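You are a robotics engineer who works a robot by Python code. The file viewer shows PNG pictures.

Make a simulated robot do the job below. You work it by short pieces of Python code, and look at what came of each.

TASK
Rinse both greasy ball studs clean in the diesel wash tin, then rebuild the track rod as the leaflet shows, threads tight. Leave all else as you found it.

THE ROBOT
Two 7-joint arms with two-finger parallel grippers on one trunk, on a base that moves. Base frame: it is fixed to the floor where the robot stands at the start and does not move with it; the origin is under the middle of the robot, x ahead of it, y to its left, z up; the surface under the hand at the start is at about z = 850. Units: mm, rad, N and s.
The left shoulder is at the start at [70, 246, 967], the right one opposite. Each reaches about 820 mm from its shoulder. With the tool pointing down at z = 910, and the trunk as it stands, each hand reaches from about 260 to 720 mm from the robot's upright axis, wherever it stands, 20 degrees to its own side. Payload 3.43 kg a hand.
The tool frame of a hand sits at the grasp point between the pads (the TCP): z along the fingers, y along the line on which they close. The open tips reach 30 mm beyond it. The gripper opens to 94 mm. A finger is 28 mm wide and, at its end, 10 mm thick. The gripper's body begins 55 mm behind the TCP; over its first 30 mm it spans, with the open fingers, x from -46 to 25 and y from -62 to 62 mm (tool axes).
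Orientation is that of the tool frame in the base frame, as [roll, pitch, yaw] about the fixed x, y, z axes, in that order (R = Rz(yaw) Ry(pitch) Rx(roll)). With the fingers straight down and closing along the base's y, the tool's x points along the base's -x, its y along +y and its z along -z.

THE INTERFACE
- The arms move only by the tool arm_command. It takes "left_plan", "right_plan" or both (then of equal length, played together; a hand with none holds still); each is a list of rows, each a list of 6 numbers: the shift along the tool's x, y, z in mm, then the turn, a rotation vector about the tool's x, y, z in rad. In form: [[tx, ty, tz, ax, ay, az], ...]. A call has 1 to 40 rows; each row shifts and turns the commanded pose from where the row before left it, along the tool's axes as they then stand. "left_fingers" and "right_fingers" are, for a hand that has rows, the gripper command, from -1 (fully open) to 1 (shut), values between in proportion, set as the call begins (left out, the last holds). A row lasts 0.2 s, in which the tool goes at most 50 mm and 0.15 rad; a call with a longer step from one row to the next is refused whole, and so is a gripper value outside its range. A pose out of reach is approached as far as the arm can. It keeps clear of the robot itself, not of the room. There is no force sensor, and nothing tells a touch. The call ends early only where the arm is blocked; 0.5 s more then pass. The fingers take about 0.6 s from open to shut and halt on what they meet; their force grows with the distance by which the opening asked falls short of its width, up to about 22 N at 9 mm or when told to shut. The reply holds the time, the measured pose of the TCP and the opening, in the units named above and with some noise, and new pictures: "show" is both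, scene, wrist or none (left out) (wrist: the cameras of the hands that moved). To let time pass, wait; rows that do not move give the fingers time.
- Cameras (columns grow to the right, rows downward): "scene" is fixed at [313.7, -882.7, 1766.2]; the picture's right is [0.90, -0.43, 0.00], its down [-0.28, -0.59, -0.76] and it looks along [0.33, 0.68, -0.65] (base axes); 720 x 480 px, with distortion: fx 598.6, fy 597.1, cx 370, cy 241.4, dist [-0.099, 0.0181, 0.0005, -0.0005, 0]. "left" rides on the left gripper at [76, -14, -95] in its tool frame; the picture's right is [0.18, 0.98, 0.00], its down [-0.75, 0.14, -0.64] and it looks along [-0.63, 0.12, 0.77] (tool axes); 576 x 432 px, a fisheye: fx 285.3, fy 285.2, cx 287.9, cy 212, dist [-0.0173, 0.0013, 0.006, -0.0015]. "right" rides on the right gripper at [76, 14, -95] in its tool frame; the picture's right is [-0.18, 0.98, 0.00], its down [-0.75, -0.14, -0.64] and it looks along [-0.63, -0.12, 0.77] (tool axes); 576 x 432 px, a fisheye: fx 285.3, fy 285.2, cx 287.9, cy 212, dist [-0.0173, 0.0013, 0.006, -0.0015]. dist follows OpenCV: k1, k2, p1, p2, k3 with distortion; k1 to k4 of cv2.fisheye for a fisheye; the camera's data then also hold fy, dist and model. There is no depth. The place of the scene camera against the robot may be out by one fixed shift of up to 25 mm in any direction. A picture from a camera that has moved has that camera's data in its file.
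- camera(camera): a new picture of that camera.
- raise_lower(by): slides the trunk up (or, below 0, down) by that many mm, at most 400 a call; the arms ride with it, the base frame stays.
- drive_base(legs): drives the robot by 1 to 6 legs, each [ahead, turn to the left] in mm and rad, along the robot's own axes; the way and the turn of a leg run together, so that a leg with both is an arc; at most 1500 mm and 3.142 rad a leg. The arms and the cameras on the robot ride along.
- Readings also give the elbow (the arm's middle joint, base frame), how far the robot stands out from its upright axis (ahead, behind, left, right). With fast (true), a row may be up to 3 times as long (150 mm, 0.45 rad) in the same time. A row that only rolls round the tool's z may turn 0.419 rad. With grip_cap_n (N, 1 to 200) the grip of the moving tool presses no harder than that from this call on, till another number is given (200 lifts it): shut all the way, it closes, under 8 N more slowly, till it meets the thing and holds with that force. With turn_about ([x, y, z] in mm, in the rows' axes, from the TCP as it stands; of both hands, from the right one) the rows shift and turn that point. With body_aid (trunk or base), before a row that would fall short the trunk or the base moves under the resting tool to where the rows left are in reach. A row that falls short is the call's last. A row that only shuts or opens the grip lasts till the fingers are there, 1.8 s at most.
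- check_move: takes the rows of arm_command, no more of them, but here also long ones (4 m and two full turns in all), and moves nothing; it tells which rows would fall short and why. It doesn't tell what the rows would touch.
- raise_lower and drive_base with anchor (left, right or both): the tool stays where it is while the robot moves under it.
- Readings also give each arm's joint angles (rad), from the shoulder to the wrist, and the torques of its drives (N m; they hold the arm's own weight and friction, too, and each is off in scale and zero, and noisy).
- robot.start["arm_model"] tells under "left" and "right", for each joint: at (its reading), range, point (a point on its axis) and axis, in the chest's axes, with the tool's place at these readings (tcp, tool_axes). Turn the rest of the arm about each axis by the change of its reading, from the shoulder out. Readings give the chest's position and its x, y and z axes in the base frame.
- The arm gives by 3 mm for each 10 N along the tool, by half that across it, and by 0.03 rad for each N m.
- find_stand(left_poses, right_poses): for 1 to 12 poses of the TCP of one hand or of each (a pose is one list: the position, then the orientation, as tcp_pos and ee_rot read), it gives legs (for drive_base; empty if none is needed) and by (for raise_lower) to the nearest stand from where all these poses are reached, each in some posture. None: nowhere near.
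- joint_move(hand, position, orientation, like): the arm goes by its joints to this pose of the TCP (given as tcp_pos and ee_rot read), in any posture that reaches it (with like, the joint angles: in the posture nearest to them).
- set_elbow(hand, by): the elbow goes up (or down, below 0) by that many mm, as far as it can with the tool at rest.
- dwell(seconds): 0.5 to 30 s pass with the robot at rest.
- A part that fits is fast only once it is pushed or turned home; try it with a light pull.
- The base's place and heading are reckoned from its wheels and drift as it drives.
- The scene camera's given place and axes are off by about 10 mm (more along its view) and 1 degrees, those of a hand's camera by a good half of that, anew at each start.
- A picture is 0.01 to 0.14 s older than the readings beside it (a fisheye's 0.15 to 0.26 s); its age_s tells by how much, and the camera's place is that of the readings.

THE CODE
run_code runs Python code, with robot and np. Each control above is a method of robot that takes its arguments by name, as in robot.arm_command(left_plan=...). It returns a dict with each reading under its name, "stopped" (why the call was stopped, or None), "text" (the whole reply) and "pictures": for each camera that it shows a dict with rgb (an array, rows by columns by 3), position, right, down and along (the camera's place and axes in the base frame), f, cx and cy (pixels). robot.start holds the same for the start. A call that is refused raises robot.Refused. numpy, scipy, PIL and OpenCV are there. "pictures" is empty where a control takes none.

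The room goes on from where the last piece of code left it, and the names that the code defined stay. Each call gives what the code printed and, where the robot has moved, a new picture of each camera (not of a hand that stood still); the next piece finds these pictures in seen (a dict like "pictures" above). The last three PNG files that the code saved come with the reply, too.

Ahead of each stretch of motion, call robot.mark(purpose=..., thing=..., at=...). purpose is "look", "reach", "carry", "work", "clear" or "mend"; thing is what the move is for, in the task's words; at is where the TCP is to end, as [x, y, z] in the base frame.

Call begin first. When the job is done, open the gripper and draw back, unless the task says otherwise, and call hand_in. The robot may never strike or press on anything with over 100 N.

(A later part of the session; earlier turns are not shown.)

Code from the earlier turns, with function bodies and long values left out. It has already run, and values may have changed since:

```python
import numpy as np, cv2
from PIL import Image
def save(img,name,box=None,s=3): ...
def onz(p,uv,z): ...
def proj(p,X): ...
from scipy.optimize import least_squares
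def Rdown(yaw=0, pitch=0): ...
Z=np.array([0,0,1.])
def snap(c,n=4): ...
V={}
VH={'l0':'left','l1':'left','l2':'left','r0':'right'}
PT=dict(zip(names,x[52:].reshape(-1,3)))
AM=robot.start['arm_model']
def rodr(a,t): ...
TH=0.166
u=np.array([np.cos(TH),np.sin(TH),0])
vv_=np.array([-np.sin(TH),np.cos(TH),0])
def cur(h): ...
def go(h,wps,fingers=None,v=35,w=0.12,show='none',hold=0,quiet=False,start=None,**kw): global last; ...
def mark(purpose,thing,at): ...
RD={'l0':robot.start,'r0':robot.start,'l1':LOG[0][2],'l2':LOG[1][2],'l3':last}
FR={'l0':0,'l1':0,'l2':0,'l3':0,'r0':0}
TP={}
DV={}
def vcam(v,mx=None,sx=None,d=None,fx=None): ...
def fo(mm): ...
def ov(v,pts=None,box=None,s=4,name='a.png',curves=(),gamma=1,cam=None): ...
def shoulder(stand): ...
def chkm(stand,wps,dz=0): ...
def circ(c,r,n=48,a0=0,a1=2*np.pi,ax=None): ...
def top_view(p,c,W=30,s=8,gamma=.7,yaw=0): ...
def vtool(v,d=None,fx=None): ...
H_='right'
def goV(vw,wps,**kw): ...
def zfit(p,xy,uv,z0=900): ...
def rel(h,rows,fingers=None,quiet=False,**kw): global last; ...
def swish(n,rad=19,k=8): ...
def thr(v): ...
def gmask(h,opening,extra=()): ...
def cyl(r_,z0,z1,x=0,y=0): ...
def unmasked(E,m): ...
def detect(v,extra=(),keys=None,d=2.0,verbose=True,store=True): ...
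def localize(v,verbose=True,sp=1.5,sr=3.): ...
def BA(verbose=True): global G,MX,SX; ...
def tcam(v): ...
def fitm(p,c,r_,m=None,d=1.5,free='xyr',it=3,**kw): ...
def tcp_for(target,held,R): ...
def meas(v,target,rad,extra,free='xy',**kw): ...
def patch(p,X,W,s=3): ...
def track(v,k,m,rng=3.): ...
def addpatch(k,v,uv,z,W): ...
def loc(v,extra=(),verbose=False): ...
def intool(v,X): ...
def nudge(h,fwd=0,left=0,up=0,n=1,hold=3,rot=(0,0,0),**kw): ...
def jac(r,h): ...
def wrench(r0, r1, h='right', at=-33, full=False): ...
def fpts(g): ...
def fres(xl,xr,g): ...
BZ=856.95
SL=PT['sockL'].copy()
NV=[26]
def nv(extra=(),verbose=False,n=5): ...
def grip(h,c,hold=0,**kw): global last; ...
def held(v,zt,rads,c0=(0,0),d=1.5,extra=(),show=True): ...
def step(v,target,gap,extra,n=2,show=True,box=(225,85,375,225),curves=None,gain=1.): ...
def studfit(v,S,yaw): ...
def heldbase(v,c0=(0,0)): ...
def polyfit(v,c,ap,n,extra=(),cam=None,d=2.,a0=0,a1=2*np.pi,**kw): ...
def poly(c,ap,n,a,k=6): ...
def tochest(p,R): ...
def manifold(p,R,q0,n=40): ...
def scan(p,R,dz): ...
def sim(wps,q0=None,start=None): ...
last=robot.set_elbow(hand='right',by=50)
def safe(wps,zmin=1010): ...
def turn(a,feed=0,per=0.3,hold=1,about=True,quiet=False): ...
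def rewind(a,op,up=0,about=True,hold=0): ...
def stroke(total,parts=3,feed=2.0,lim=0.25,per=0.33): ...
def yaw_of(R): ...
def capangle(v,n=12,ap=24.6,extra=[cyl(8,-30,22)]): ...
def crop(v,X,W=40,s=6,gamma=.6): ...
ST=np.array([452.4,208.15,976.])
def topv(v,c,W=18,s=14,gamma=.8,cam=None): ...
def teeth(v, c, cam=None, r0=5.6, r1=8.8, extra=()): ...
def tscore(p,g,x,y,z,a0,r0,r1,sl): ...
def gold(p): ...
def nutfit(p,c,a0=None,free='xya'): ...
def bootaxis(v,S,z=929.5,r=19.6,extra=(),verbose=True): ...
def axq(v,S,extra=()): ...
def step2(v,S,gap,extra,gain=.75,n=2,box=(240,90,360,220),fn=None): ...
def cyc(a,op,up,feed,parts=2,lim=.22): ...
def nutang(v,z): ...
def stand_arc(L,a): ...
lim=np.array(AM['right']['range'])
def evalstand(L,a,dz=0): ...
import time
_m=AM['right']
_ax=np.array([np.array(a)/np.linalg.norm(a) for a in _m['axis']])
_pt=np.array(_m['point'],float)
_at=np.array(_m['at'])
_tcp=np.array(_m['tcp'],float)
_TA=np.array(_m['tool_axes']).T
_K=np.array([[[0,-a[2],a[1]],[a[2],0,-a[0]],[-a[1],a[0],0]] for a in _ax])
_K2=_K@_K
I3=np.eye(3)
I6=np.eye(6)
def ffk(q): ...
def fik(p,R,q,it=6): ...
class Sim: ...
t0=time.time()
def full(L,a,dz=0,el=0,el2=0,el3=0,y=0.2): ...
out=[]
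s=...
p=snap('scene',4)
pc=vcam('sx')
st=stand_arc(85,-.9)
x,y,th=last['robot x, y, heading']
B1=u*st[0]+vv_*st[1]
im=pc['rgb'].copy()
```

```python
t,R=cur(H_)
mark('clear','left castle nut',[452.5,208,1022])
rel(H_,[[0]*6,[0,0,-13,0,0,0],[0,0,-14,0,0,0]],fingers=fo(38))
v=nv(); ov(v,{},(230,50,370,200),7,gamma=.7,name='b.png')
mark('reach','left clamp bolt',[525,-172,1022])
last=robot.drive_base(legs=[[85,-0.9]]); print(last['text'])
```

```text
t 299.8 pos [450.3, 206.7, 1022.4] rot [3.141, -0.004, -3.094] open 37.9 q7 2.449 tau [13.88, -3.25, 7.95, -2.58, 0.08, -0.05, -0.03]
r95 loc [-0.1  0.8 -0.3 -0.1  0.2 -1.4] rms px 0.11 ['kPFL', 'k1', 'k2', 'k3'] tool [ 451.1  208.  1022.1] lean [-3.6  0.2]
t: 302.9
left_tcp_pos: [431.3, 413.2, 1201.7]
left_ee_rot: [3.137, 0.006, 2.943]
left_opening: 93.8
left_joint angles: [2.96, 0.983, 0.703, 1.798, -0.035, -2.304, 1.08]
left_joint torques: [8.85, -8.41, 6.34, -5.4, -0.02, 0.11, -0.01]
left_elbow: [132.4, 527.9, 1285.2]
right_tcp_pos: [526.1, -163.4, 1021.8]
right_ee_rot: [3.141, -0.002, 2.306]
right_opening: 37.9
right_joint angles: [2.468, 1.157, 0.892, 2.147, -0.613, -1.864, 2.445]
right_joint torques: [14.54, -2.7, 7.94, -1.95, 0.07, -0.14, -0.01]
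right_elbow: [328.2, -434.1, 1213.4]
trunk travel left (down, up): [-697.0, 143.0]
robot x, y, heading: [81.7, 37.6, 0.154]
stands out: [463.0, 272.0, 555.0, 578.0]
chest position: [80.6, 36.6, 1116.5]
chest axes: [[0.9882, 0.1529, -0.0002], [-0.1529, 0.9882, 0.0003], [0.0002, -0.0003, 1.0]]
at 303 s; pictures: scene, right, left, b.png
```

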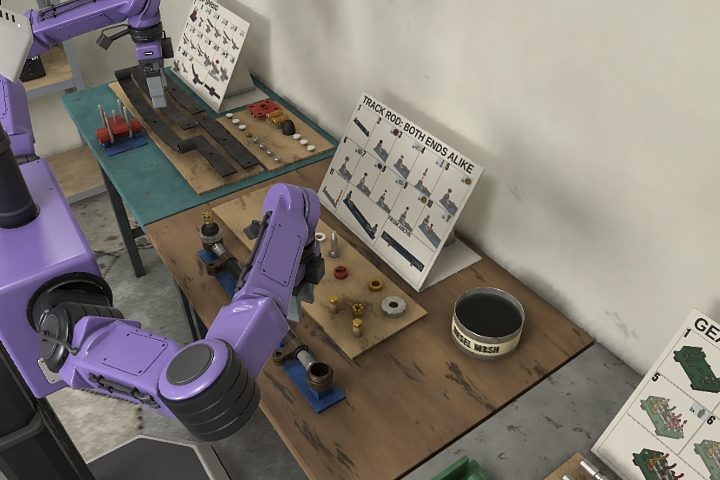

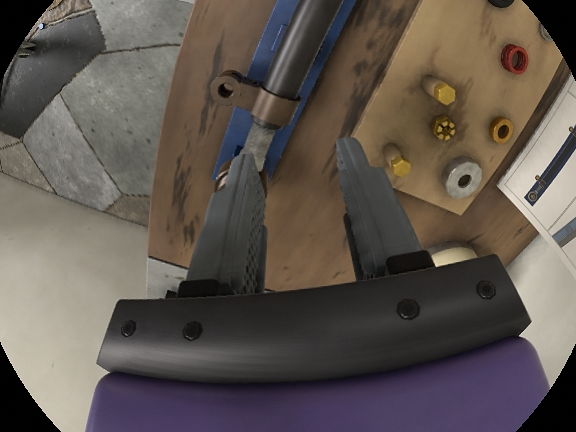

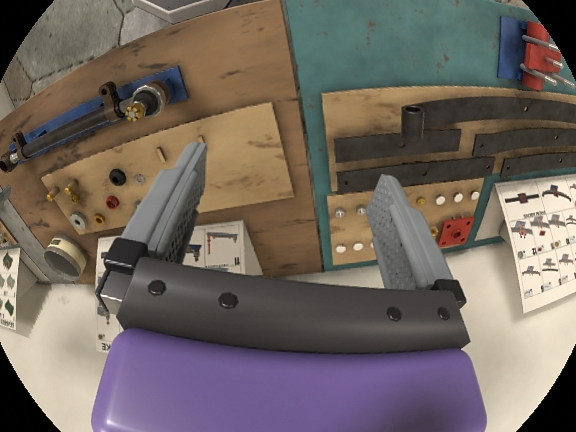

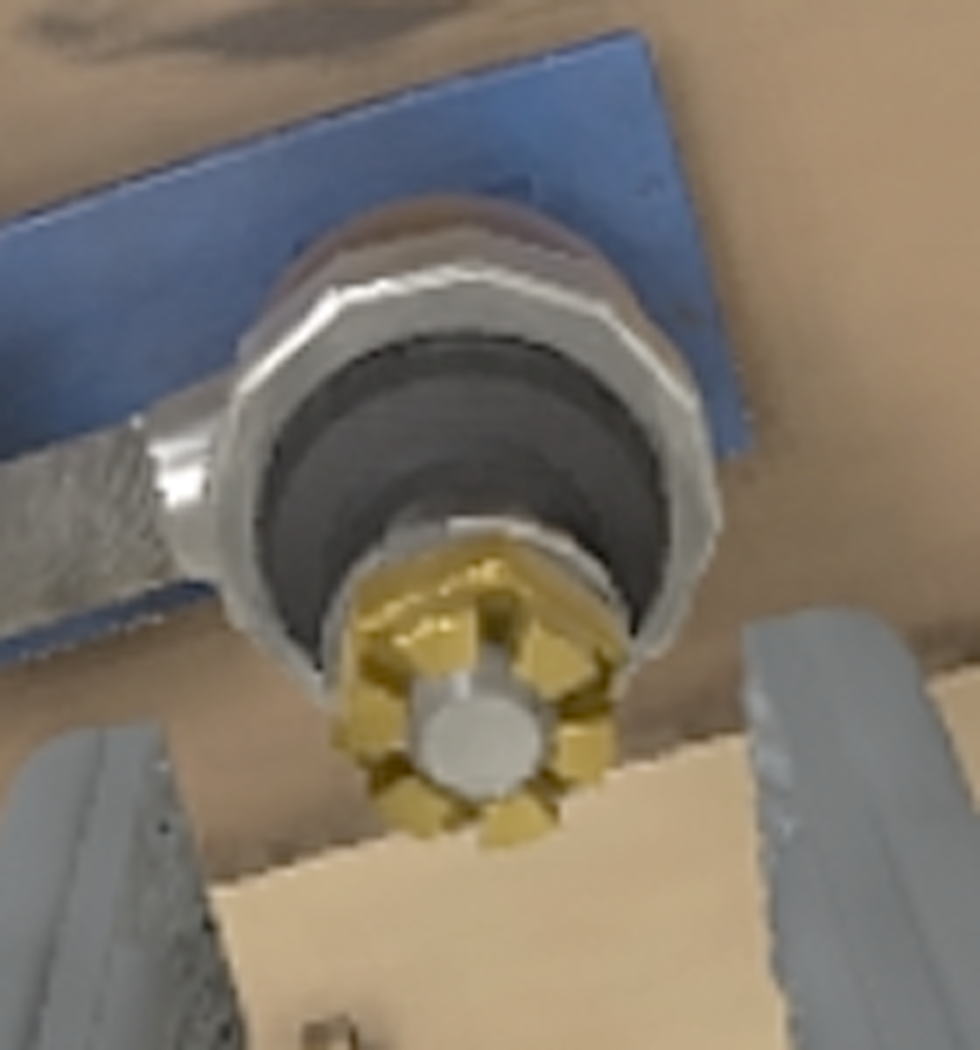

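```python
NV[0]+=1; v='r%d'%NV[0]; V[v]=snap(H_,6); VH[v]=H_; RD[v]=last
ov(v,{k:PT[k] for k in ['clampR','sockR','boltL','boltR','nutR','capR','orR','redR','bootR','cFR','cBR','pFR','pBR']},(180,0,576,240),3.5)
```

```text
at 303 s; pictures: a.png
```

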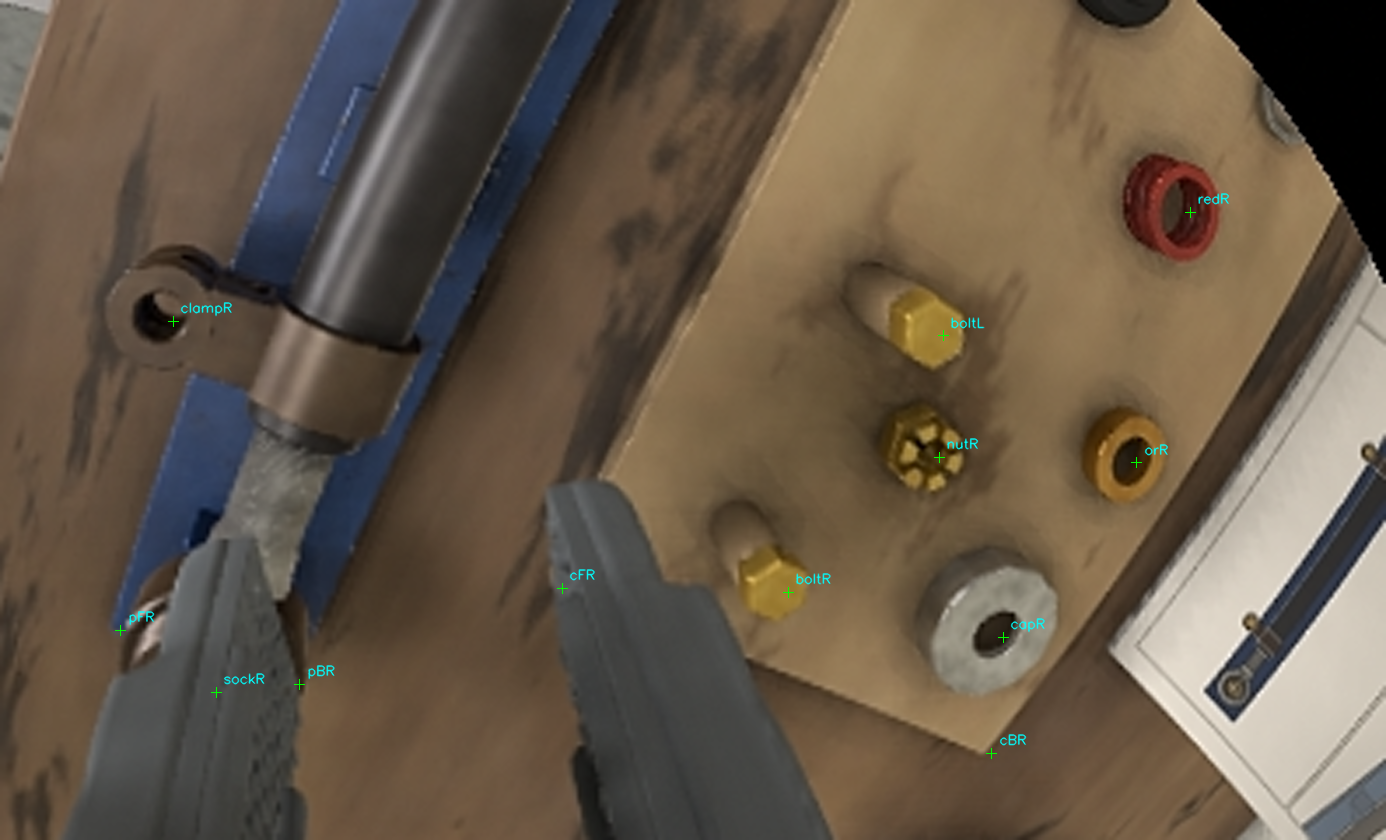

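```python
NEWV={v}
def remap(dx,dy,dth,c=np.array([600.,-100,0])):
    global ST,SL,TH,u,vv_
    Q=rodr(Z,dth); T=lambda X:Q@(np.array(X,float)-c)+c+[dx,dy,0]
    for k in PT: PT[k]=T(PT[k])
    for w in VH:
        if w in NEWV: continue
        t,R=vtool(w); TP[w]=(T(t),Q@R); DV.pop(w,None); FR.pop(w,None)
    ST=T(ST); SL=T(SL); TH+=dth; u=Q@u; vv_=Q@vv_
def se2fit(A,B,c=np.array([600.,-100]),sr=.01):
    A=np.array(A)[:,:2]-c; B=np.array(B)[:,:2]-c
    s=least_squares(lambda x:np.r_[((A@rodr(Z,x[2])[:2,:2].T+x[:2]-B)/.7).ravel(),x[2]/sr],np.zeros(3),loss='soft_l1'); print('se2',np.round(s.x,4).tolist(),np.round(s.fun[:-1]*.7,1)); return s.x
PT['stud2']=np.array([699.5,88,922.2])
p=vcam(v); uvs={'clampR':(158,315),'orR':(1130,465),'capR':(995,635),'redR':(1184,210),'boltL':(933,334),'boltR':(778,590)}
A=[PT[k] for k in uvs]; B=[onz(p,(np.array(x)+.5)/3.5-.5+[180,0],PT[k][2]) for k,x in uvs.items()]
remap(*se2fit(A,B))
o=detect(v,d=2.5,store=False)
if len(o)>=3: remap(*se2fit([PT[k] for k in o],list(o.values())))
o=detect(v,d=1.5,store=False)
print({k:np.round(PT[k],1).tolist() for k in ['clampL','clampR','sockR','boltL','boltR','nutR','capR','orR','redR','bootR','whiteR','washR','stud2']})
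for vv in ['r51','r52',v]:
    x=polyfit(vv,PT['boltL'],8.0,6,d=2.5)
x=polyfit(v,PT['boltR'],8.0,6,d=2.5)
```

```text
se2 [-2.681, -1.1427, -0.0063] [ 0.3 -0.1 -0.9  0.6  0.6 -0.5  0.2 -0.1 -0.2  0.3 -0.2 -0.1]
orR d [0.3 0.7] r [8.87] e 0.09 60 
redR d [3.2 1.9] r [9.8] e 0.22 29 BAD
capR d [-0.3  0.9] r [9.37] e 0.18 60 
orR d [0.3 0.7] r [8.87] e 0.09 60 
redR d [ 0.6 -1.1] r [9.84] e 0.13 21 BAD
capR d [-0.3  0.9] r [9.36] e 0.15 60 
{'clampL': [426.2, 120.9, 906.8], 'clampR': [472.1, -172.4, 906.8], 'sockR': [520.7, -245.4, 919.7], 'boltL': [623.9, -76.1, 895.2], 'boltR': [639.6, -155.5, 895.2], 'nutR': [667.2, -99.7, 869.8], 'capR': [736.6, -127.0, 872.6], 'orR': [733.2, -50.6, 867.7], 'redR': [681.4, 17.2, 870.8], 'bootR': [618.1, 57.6, 872.0], 'whiteR': [687.4, 152.8, 864.5], 'washR': [628.5, 108.8, 860.4], 'stud2': [698.0, 86.2, 922.2]}
 poly [624.685, -75.591, 7.764, 0.716] e 0.12 180
 poly [623.426, -75.986, 8.457, 0.709] e 0.10 180
 poly [624.256, -76.247, 8.226, 0.721] e 0.16 176
 poly [639.606, -155.542, 8.16, 0.728] e 0.17 128
at 303 s; pictures: none, as the robot has not moved
```

```python
def here(): 
    x,y,th=last['robot x, y, heading']; B=np.array(last['chest position'])*[1,1,0]; return (B@u,B@vv_,th-TH)
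P=lambda k,z:np.r_[PT[k][:2],z]
for el in (0,50,80):
  for q7w in (-2.65,-2.2):
    s=Sim(here(),0,last['right_joint angles'])
    if el: s.elbow(el)
    s.tag='a'; s.to(P('boltL',940),.19); s.to(P('boltL',920)); qa=s.q.copy(); s.to(P('boltL',975)); s.tag='b'; s.to(P('clampL',1000),3.5)
    for k in range(3): s.to(s.p,s.y+(s.q[6]-q7w))
    s.to(P('clampL',940)); qb=s.q.copy(); yb=s.y; e1=s.Q@ffk(s.q)[2][3]+s.B; s.tag='c'; s.to(s.p,yb-5.24)
    print(el,q7w,s.rep(),'\n  ',qa.round(2).tolist(),qb.round(2).tolist(),'yaw %.2f'%yb,e1.round(),s.q.round(2).tolist())
Image.fromarray(np.hstack([crop(w,PT['boltL']-[0,0,15],26,9,.8) for w in [v,'r94','r50']])).save('a.png')
```

```text
0 -2.65 {'a': (np.float64(0.45), 4, 1181), 'b': (np.float64(-0.1), 6, 977), 'c': (np.float64(0.01), 6, 983)} 
   [1.91, 0.77, 1.13, 1.72, -0.88, -1.6, 1.32] [1.02, 0.16, 2.04, 1.97, -0.59, -2.96, -2.62] yaw 5.73 [ 442. -178.  977.] [1.92, 0.27, 1.33, 1.97, -0.85, -1.57, 1.75]
0 -2.2 {'a': (np.float64(0.45), 4, 1181), 'b': (np.float64(0.17), 6, 996), 'c': (np.float64(0.27), 6, 1008)} 
   [1.91, 0.77, 1.13, 1.72, -0.88, -1.6, 1.32] [1.1, 0.2, 1.98, 1.97, -0.77, -2.7, -2.21] yaw 5.11 [ 452. -186.  996.] [2.06, 0.23, 1.21, 1.97, -0.79, -1.41, 2.27]
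50 -2.65 {'a': (np.float64(0.42), 1, 1213), 'b': (np.float64(0.26), 6, 1006), 'c': (np.float64(0.35), 6, 1019)} 
   [2.06, 0.7, 0.93, 1.72, -0.81, -1.46, 1.23] [1.14, 0.22, 1.95, 1.97, -0.81, -2.61, -2.67] yaw 5.50 [ 457. -190. 1006.] [2.11, 0.21, 1.17, 1.97, -0.76, -1.36, 1.84]
50 -2.2 {'a': (np.float64(0.42), 1, 1213), 'b': (np.float64(0.47), 6, 1039), 'c': (np.float64(0.54), 2, 1053)} 
   [2.06, 0.7, 0.93, 1.72, -0.81, -1.46, 1.23] [1.27, 0.26, 1.85, 1.97, -0.88, -2.37, -2.23] yaw 4.92 [ 468. -200. 1039.] [2.26, 0.14, 1.06, 1.97, -0.66, -1.2, 2.29]
80 -2.65 {'a': (np.float64(0.32), 1, 1228), 'b': (np.float64(0.4), 6, 1025), 'c': (np.float64(0.49), 6, 1039)} 
   [2.13, 0.66, 0.84, 1.72, -0.77, -1.39, 1.18] [1.22, 0.24, 1.9, 1.97, -0.86, -2.46, -2.68] yaw 5.41 [ 464. -196. 1025.] [2.2, 0.17, 1.11, 1.97, -0.71, -1.26, 1.85]
80 -2.2 {'a': (np.float64(0.32), 1, 1228), 'b': (np.float64(0.55), 4, 1059), 'c': (np.float64(0.49), 2, 1073)} 
   [2.13, 0.66, 0.84, 1.72, -0.77, -1.39, 1.18] [1.35, 0.28, 1.79, 1.97, -0.9, -2.26, -2.23] yaw 4.85 [ 473. -204. 1059.] [2.35, 0.08, 0.99, 1.97, -0.58, -1.11, 2.26]
at 303 s; pictures: a.png
```

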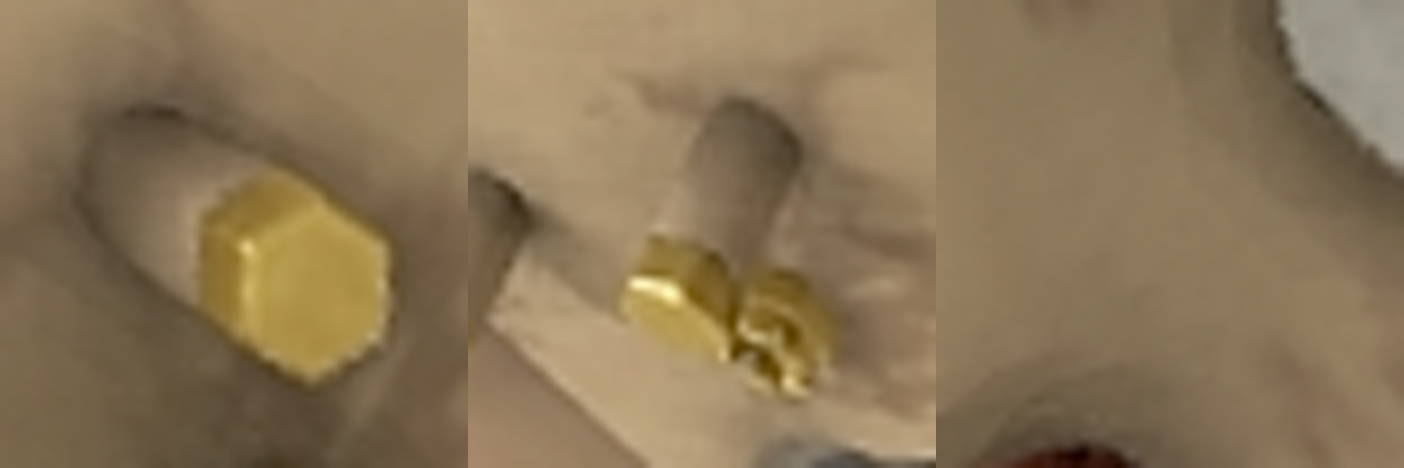

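```python
rod=(SL-PT['sockR']); rod[2]=0; rod/=np.linalg.norm(rod); nrm=np.cross(rod,Z)
def ring(c,r_): return circ(c,r_,40,ax=np.array([nrm,Z,rod]).T)
ims=[]
for w,k in [('r66','clampL'),('r94','clampL'),(v,'clampR')]:
    C=PT[k]; A=C+nrm*((SL-C)@nrm); A[2]=897
    p=vcam(w); u_,w_=proj(p,(A+C)/2).ravel().astype(int); W=62
    b=(max(u_-W,0),max(w_-W,0),max(u_-W,0)+2*W,max(w_-W,0)+2*W)
    ims.append(ov(w,{},b,5,None,gamma=.65,curves=[ring(A+rod*11.67,21),ring(A-rod*11.67,21),circ(C,11.67),circ(C,6.2,24)]))
Image.fromarray(np.hstack(ims)).save('a.png'); print((SL-PT['clampL'])@nrm)
```

```text
37.82878761292149
at 303 s; pictures: a.png
```

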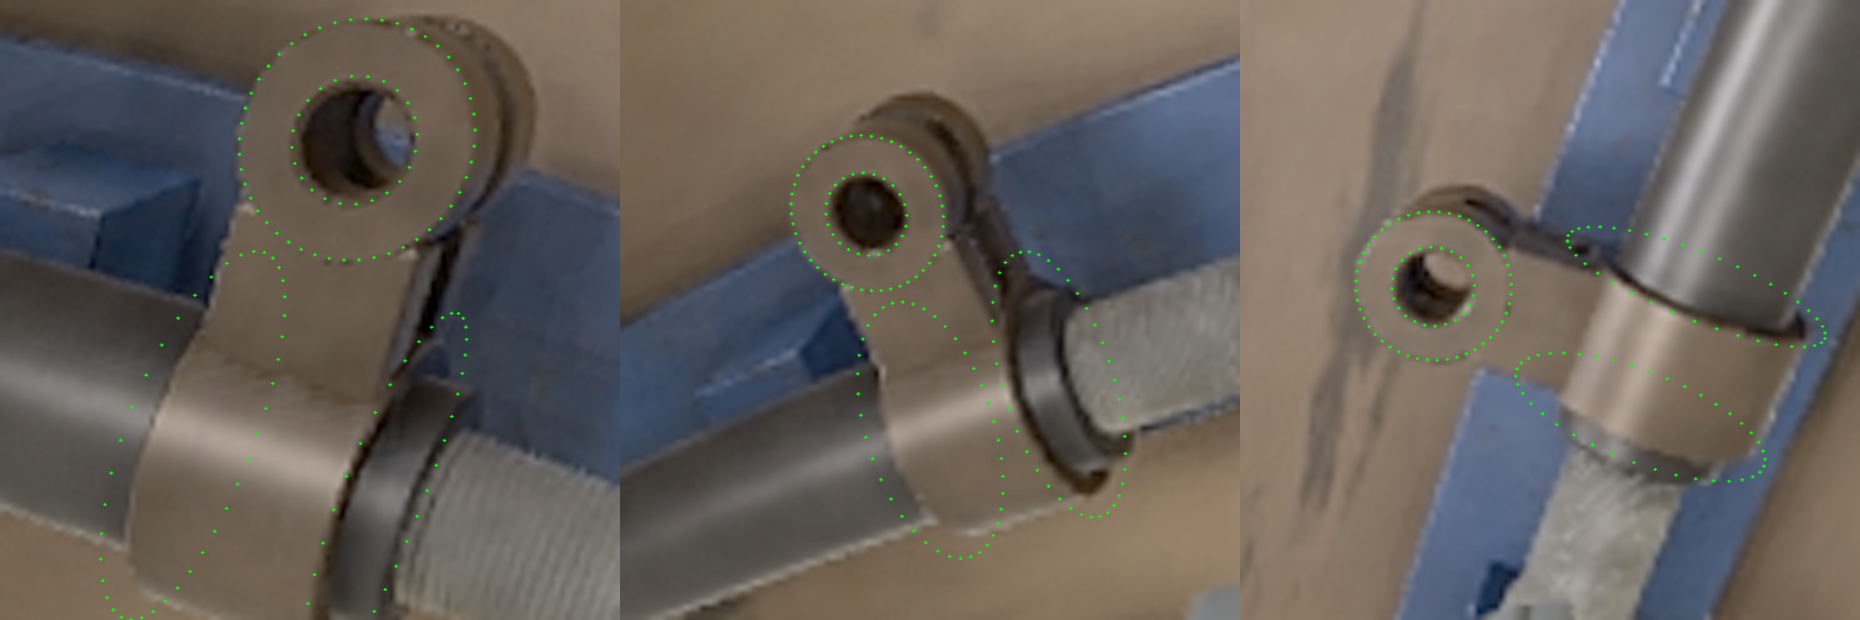

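```python
mark('reach','left clamp bolt',P('boltL',921))
last=robot.set_elbow(hand='right',by=70); print(last['right_elbow'],last['right_joint angles'],last['stopped'])
Rb=Rdown(0.19)
wps=[([600,-96,972],Rdown(-.05)),(P('boltL',936),Rb,18)]
safe(wps)
go(H_,wps,fingers=fo(32),hold=3,w=.14)
v=nv(verbose=True); NEWV.add(v)
x=polyfit(v,PT['boltL'],8.2,6,d=2.5); print(intool(v,np.r_[x[:2],895.2]),yaw_of(vtool(v)[1]))
ov(v,{},(245,90,355,200),9,gamma=.8,curves=[poly([x[0],x[1],895.2],x[2],6,x[3]),poly([x[0],x[1],886.5],8.5,6,x[3]),circ([x[0],x[1],BZ],9)])
```

```text
[303.1, -407.2, 1279.2] [2.824, 0.935, 0.468, 2.145, -0.552, -1.567, 2.204] None
every row is in reach | elbow min z 1232 [2.15, 0.67, 0.86, 1.73, -0.74, -1.44, 1.19]
right t 306.9 pos [624.  -75.7 934.2] err [ 0.1  0.4 -1.8] roterr [-1.4 -1.3  1.6] open 31.9 q [2.147, 0.67, 0.86, 1.73, -0.747, -1.433, 1.196]
washR d [-0.1  0.2] r [6.4, 12.59] e 0.18 104 
whiteR d [-0.1  0.1] r [7.86, 15.44] e 0.24 113 
orR d [0. 0.] r [8.77] e 0.09 60 
bootR d [ 0.1 -0.2] r [8.48] e 0.12 59 
r97 loc [-0.5 -0.1 -0.2 -0.3  0.4 -5.5] rms px 0.14 ['washR', 'whiteR', 'orR', 'bootR'] tool [623.  -75.7 934. ] lean [-0.3 -1.9]
 poly [624.441, -75.536, 8.047, 0.708] e 0.26 179
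[  1.4   0.  -38.8] 0.18575089166011485
at 307 s; pictures: scene, right, a.png
```

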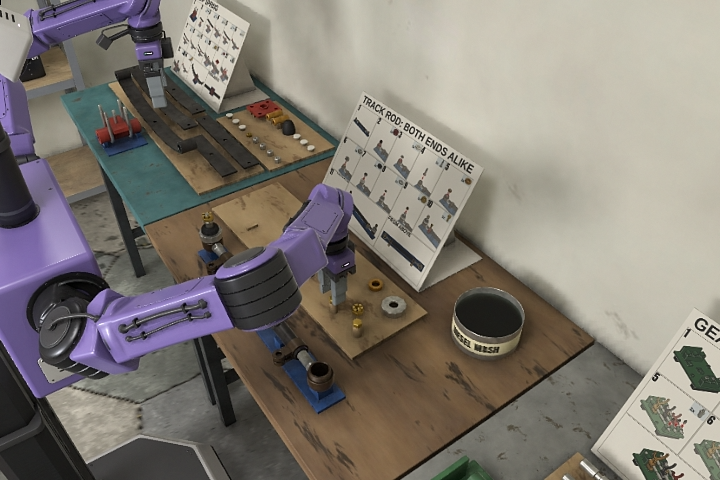

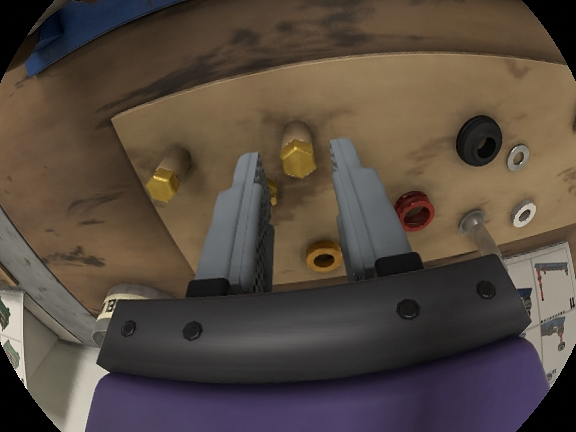

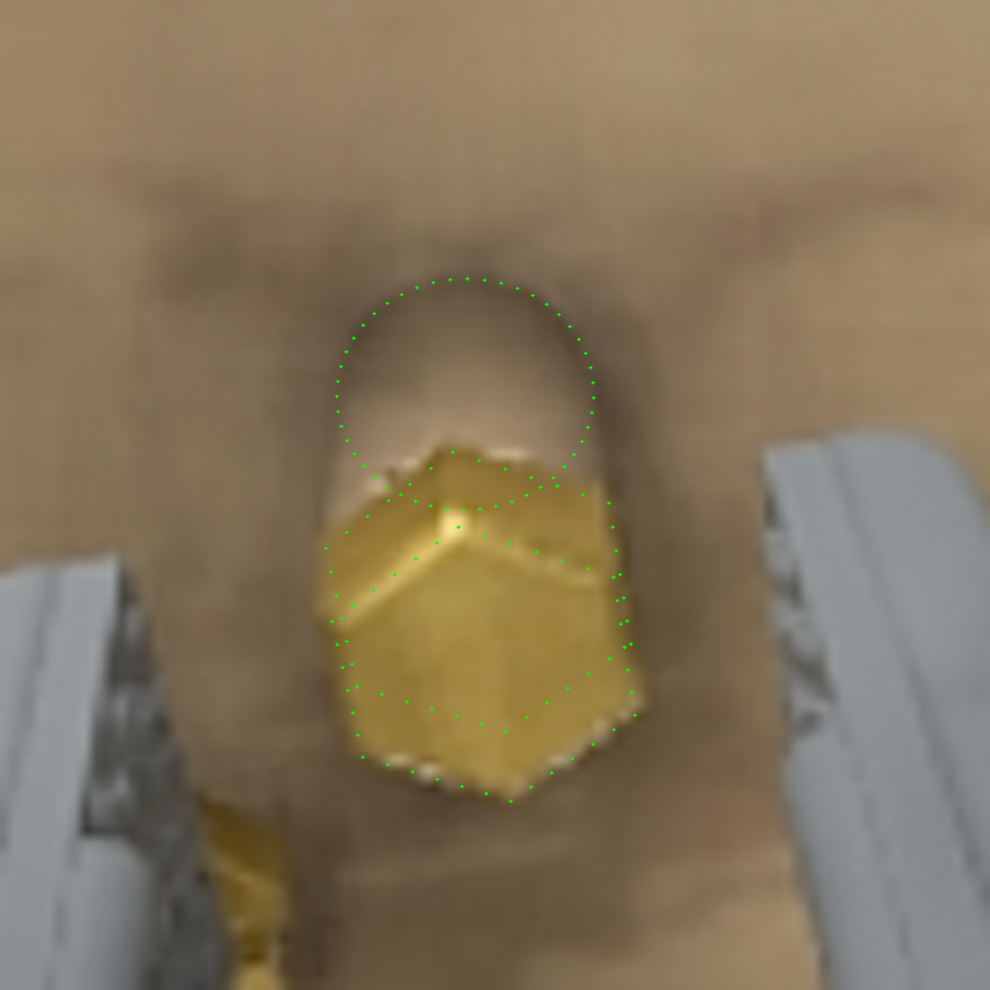

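```python
t,R=vtool(v); tgt=np.r_[t[:2]+.8*(np.array([624.3,-75.55])-t[:2]),919.8]
goV(v,[(tgt,Rb,8)],fingers=fo(27),hold=2)
grip(H_,1,hold=2)
v=nv([cyl(11,-36,-22)]); NEWV.add(v); t,R=vtool(v); print(t)
ZT=895.2-t[2]
x=polyfit(v,[0,0,ZT],8.2,6,cam=tcam(v),d=2.); HELD=x[:2].copy(); print(HELD,ZT)
ov(v,{},(245,100,355,210),9,gamma=.8,curves=[poly([x[0],x[1],ZT],x[2],6,x[3]),poly([x[0],x[1],ZT-9.3],8.5,6,x[3])],cam=tcam(v))
```

```text
right t 308.1 pos [623.6 -77.8 920.6] err [-0.4 -2.2  0.8] roterr [-1.4 -1.3  1.6] open 27.1 q [2.124, 0.665, 0.848, 1.728, -0.777, -1.398, 1.185]
open 15.9 [624.4, -76.6, 920.5] None
r98 loc [-1.   0.4 -0.8 -1.4  0.3 -3.3] rms px 0.20 ['washR', 'whiteR', 'bootR'] tool [623.8 -75.9 919.9] lean [ 0.4 -1.4]
[623.8 -75.9 919.9]
 poly [1.025, -0.267, 8.239, 0.522] e 0.16 52
[ 1.  -0.3] -24.74433695451262
at 309 s; pictures: scene, right, a.png
```

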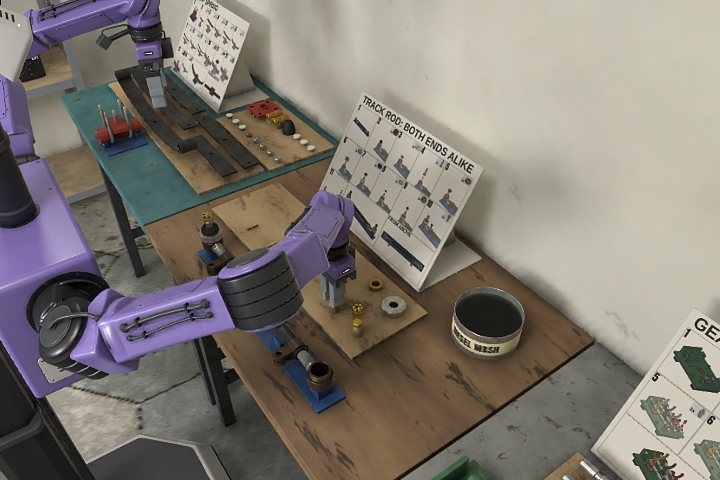

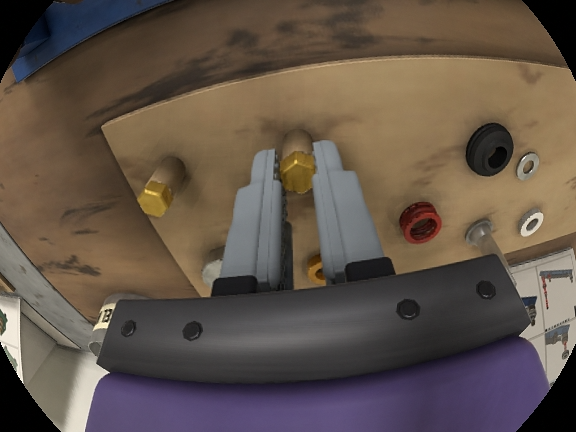

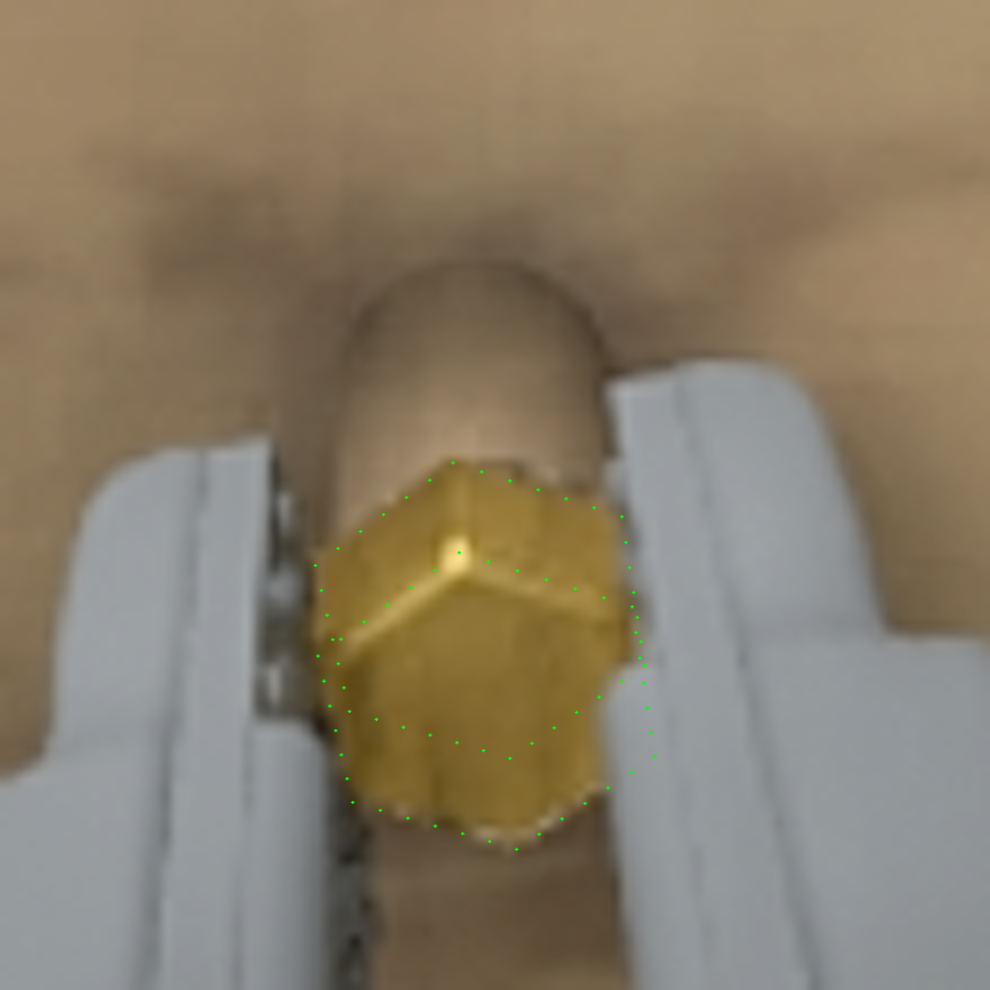

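```python
t,R=vtool(v); CL=PT['clampL'].copy(); ZB=-62.5
YW=4.9; Rw=Rdown(YW); p1=tcp_for(CL+[0,0,16],[HELD[0],HELD[1],ZB],Rw)
wps=[(t+[0,0,36],R,9),(t+[-8,8,62],Rdown(.4)),([560,-10,1003],Rdown(1.9)),([490,58,1003],Rdown(3.4)),(p1+[12,-12,8],Rdown(4.6)),(p1,Rw)]
safe(wps,1040)
mark('carry','left clamp bolt',tcp_for(CL,[HELD[0],HELD[1],ZT-9.3-7],Rw))
goV(v,wps,hold=3,w=.145); print(last['right_elbow'])
EX=[cyl(11,ZT-10,ZT+1),cyl(6,ZB-1,ZT)]
v=nv(EX,True); NEWV.add(v); x=polyfit(v,np.r_[HELD,ZT],8.2,6,cam=tcam(v),d=2.); print(intool(v,CL))
ov(v,{},(245,85,355,205),9,gamma=.6,curves=[circ(CL,6.2),circ(CL,11.67)])
ov(v,{},(245,85,355,205),9,gamma=.6,name='b.png',cam=tcam(v),curves=[circ(np.r_[HELD,ZB],5,24),circ(np.r_[HELD,ZB+10],5,24)])
```

```text
every row is in reach | elbow min z 1105 [1.51, 0.28, 1.79, 1.95, -0.76, -2.23, -2.28]
right t 318.3 pos [425.6 121.3 986.2] err [-0.7 -0.6  0.9] roterr [ 5.2 -0.6  3.6] open 15.9 q [1.515, 0.283, 1.796, 1.958, -0.75, -2.227, -2.285]
[479.2, -205.5, 1107.4]
washR d [ 0.2 -0. ] r [6.33, 12.67] e 0.16 117 
whiteR d [-0.1  0.2] r [7.89, 15.37] e 0.21 116 
redR d [ 0.2 -0.2] r [9.35] e 0.31 43 BAD
bootR d [-0.1  0. ] r [8.47] e 0.13 58 
clampL d [-0.1 -0. ] r [5.82, 11.65] e 0.20 94 
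k2 ncc 0.99 [0.1 0.1]
r99 loc [ 0.9  0.8  0.4  0.6  0.2 -6.8] rms px 0.10 ['washR', 'whiteR', 'bootR', 'clampL', 'k2'] tool [426.3 121.7 987.5] lean [0.2 6.4]
 poly [1.114, -0.535, 7.54, 0.512] e 0.13 62
[  1.3  -0.4 -80.7]
at 318 s; pictures: scene, right, a.png, b.png
```

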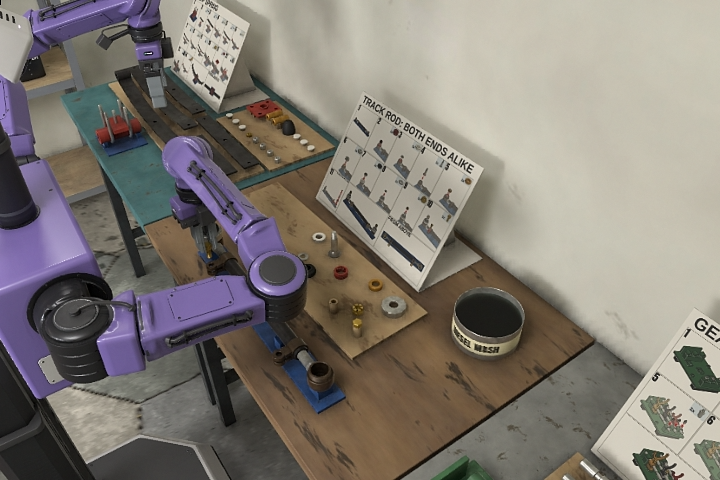

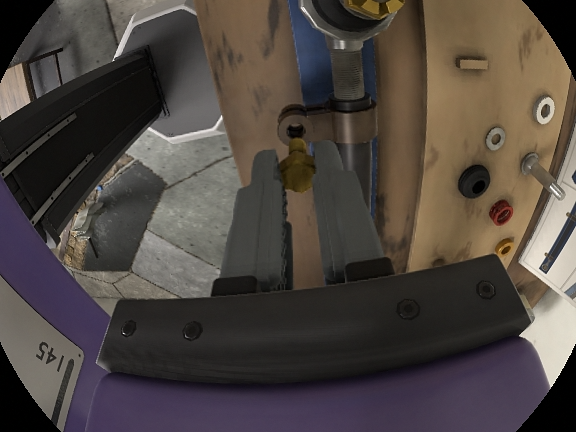

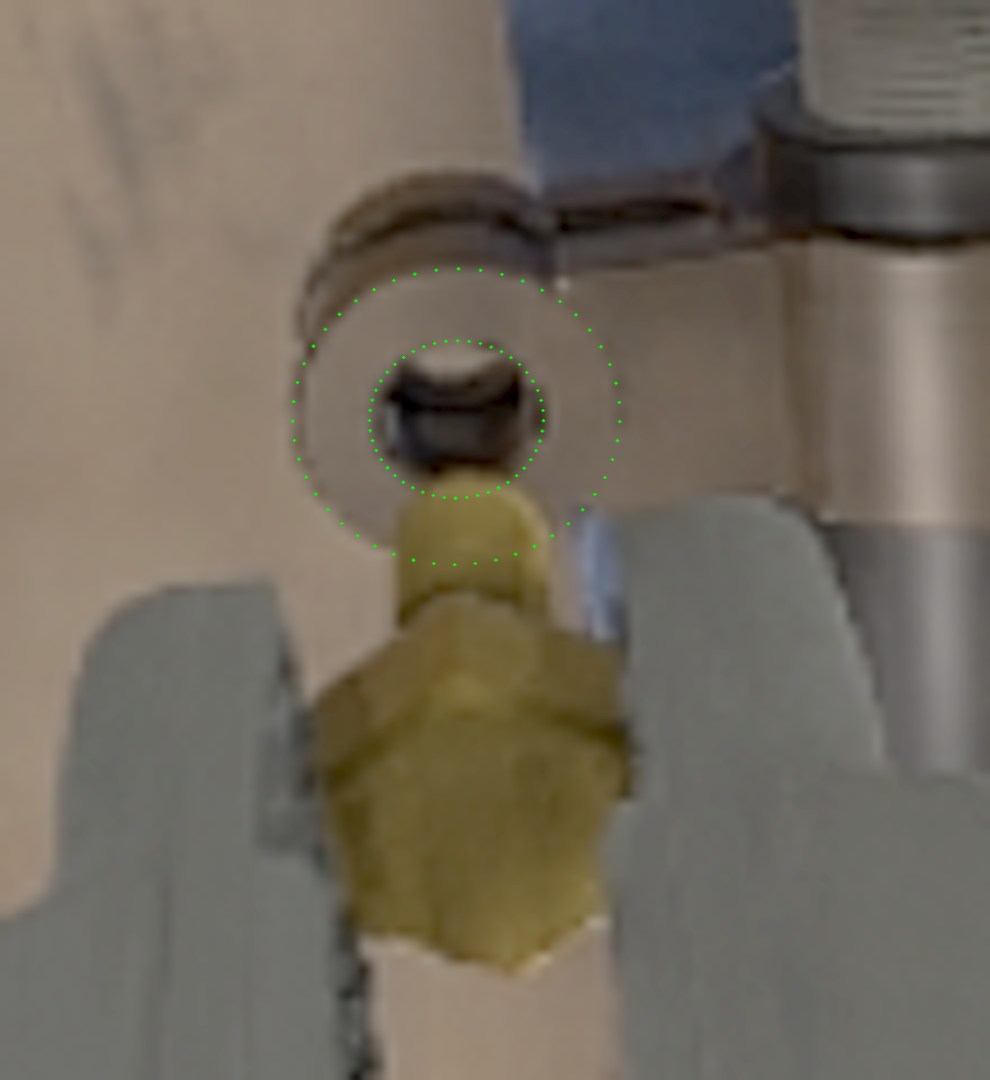

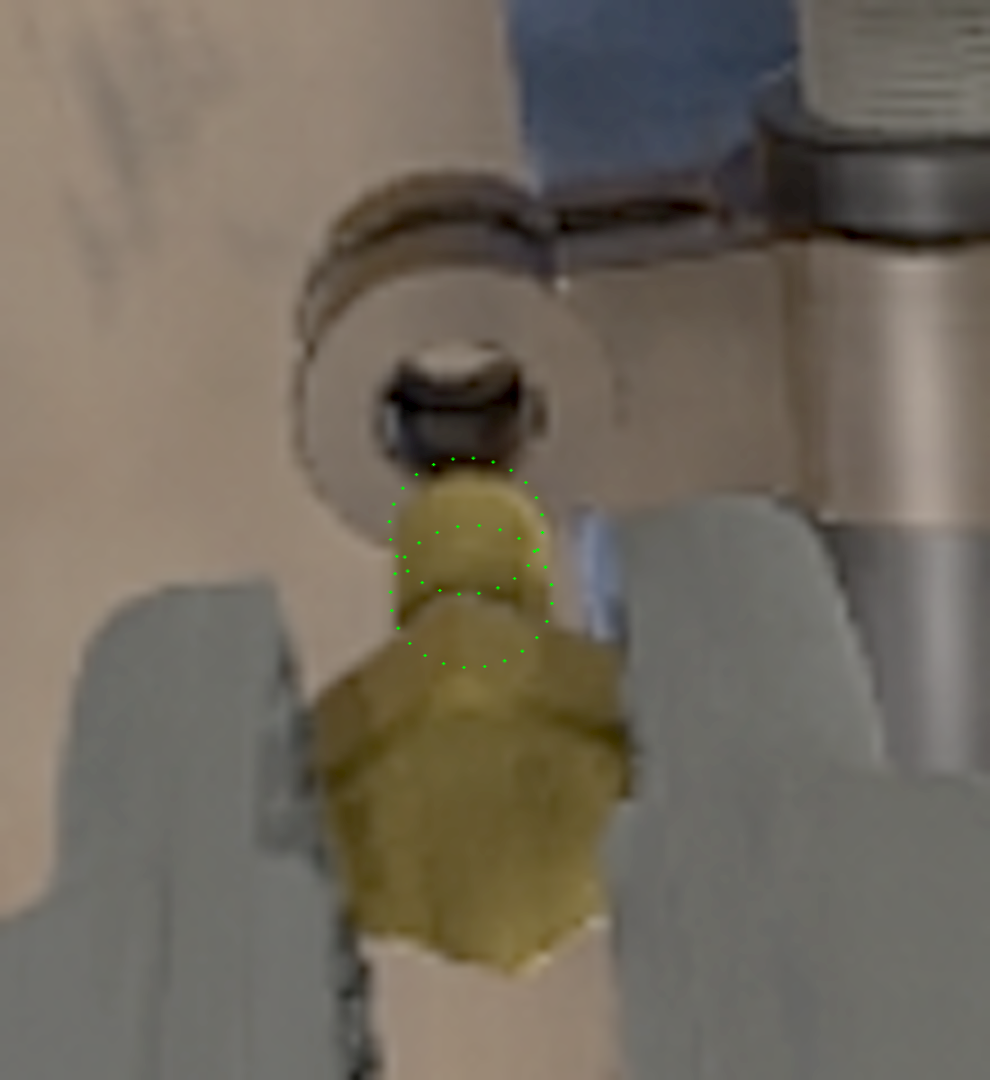

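```python
HELD=np.array([1.0,-0.15])
v,off,gap,w=step(v,CL,1.5,EX,n=2,gain=.7,box=(245,85,355,205),curves=[circ(CL,6.2),circ(CL,11.67)]); NEWV.add(v)
```

```text
F [-1.5, 1.2, -0.2] M [-0.23, -0.25, 0.02] res [0.05, -0.05, -0.02, -0.04, 0.01, -0.0, -0.0]
r100 loc [ 0.2  1.1 -0.6 -1.2 -0.5 -7.2] rms px 0.14 ['washR', 'whiteR', 'bootR', 'clampL', 'k2'] tool [426.4 121.  970.2] lean [1.3 5.6]
  offset fwd,left [-0.51, -0.2] gap 0.9
at 319 s; pictures: scene, right, a.png
```

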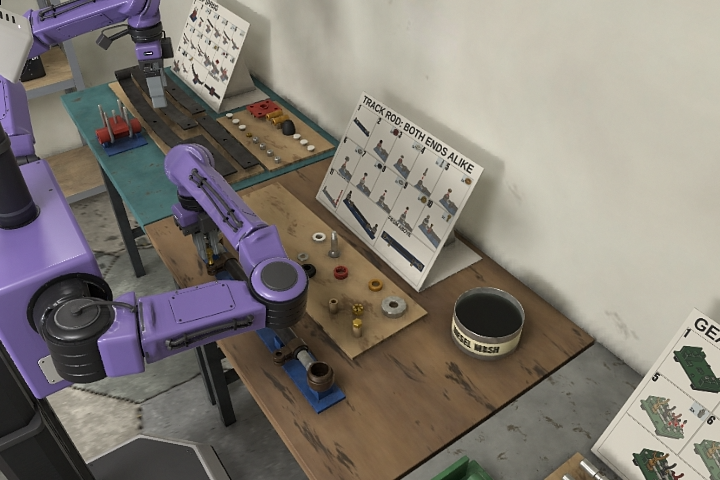

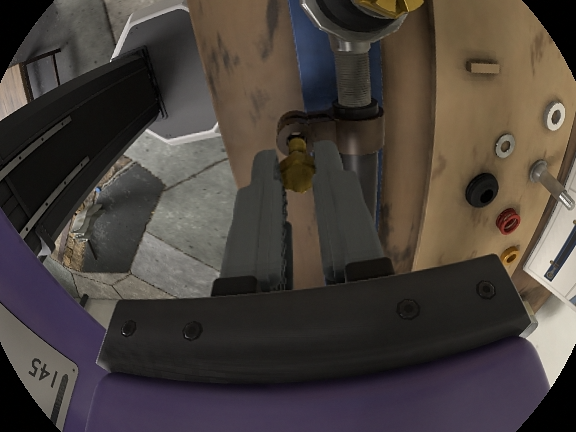

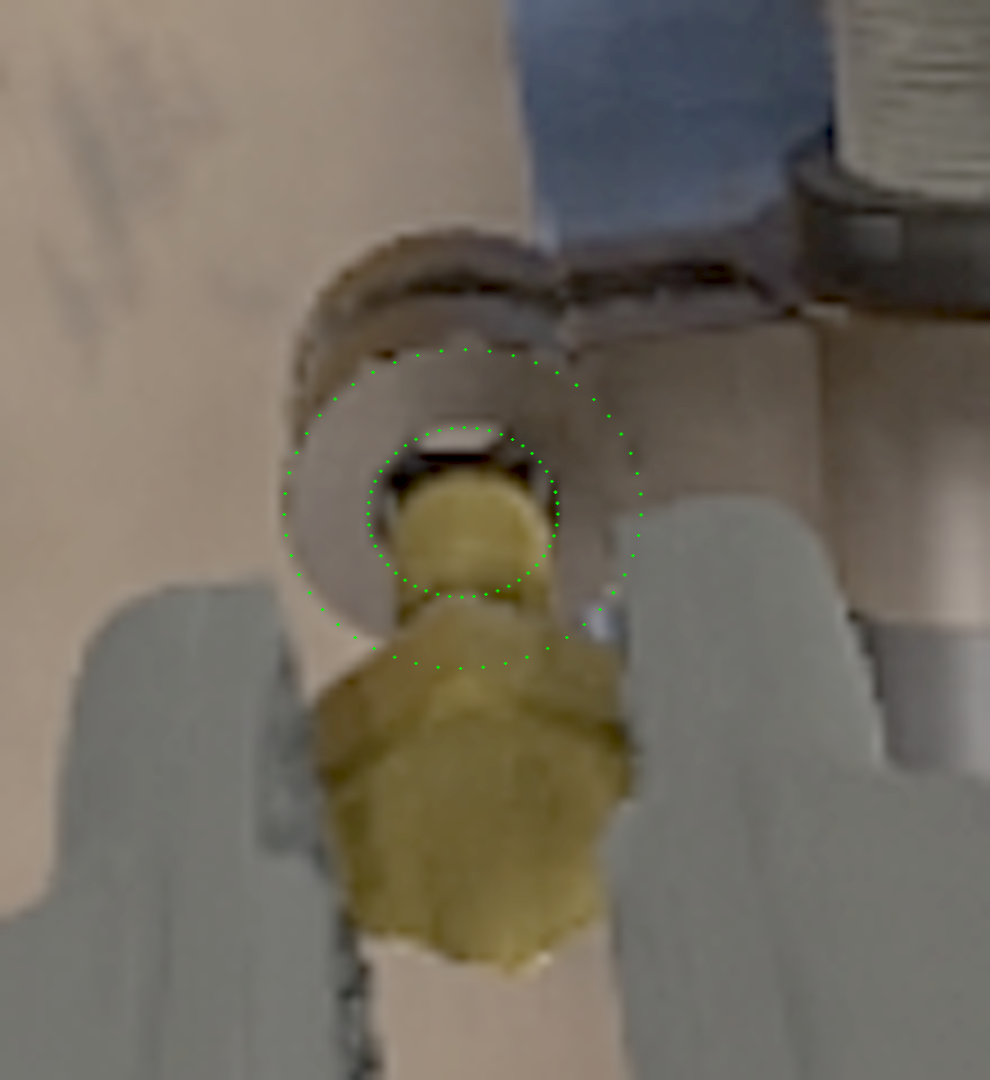

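```python
rfree=last
v,off,gap,w=step(v,CL,-10,EX,n=4,gain=.8,box=(245,85,355,205),curves=[circ(CL,6.2),circ(CL,11.67)]); NEWV.add(v)
x=polyfit(v,np.r_[HELD,ZT],8.2,6,cam=tcam(v),d=2.)
```

```text
F [0.5, 0.2, 0.5] M [-0.06, 0.05, -0.03] res [0.47, 0.1, -0.17, -0.0, -0.01, 0.05, -0.01]
r101 loc [ 0.3  1.2 -0.2  0.7 -0.6 -7.5] rms px 0.10 ['washR', 'whiteR', 'bootR', 'k2'] tool [425.7 121.  959.3] lean [1.5 6.6]
  offset fwd,left [-0.47, 0.46] gap -10.0
 poly [1.135, -0.448, 7.584, 0.496] e 0.14 57
at 321 s; pictures: scene, right, a.png
```

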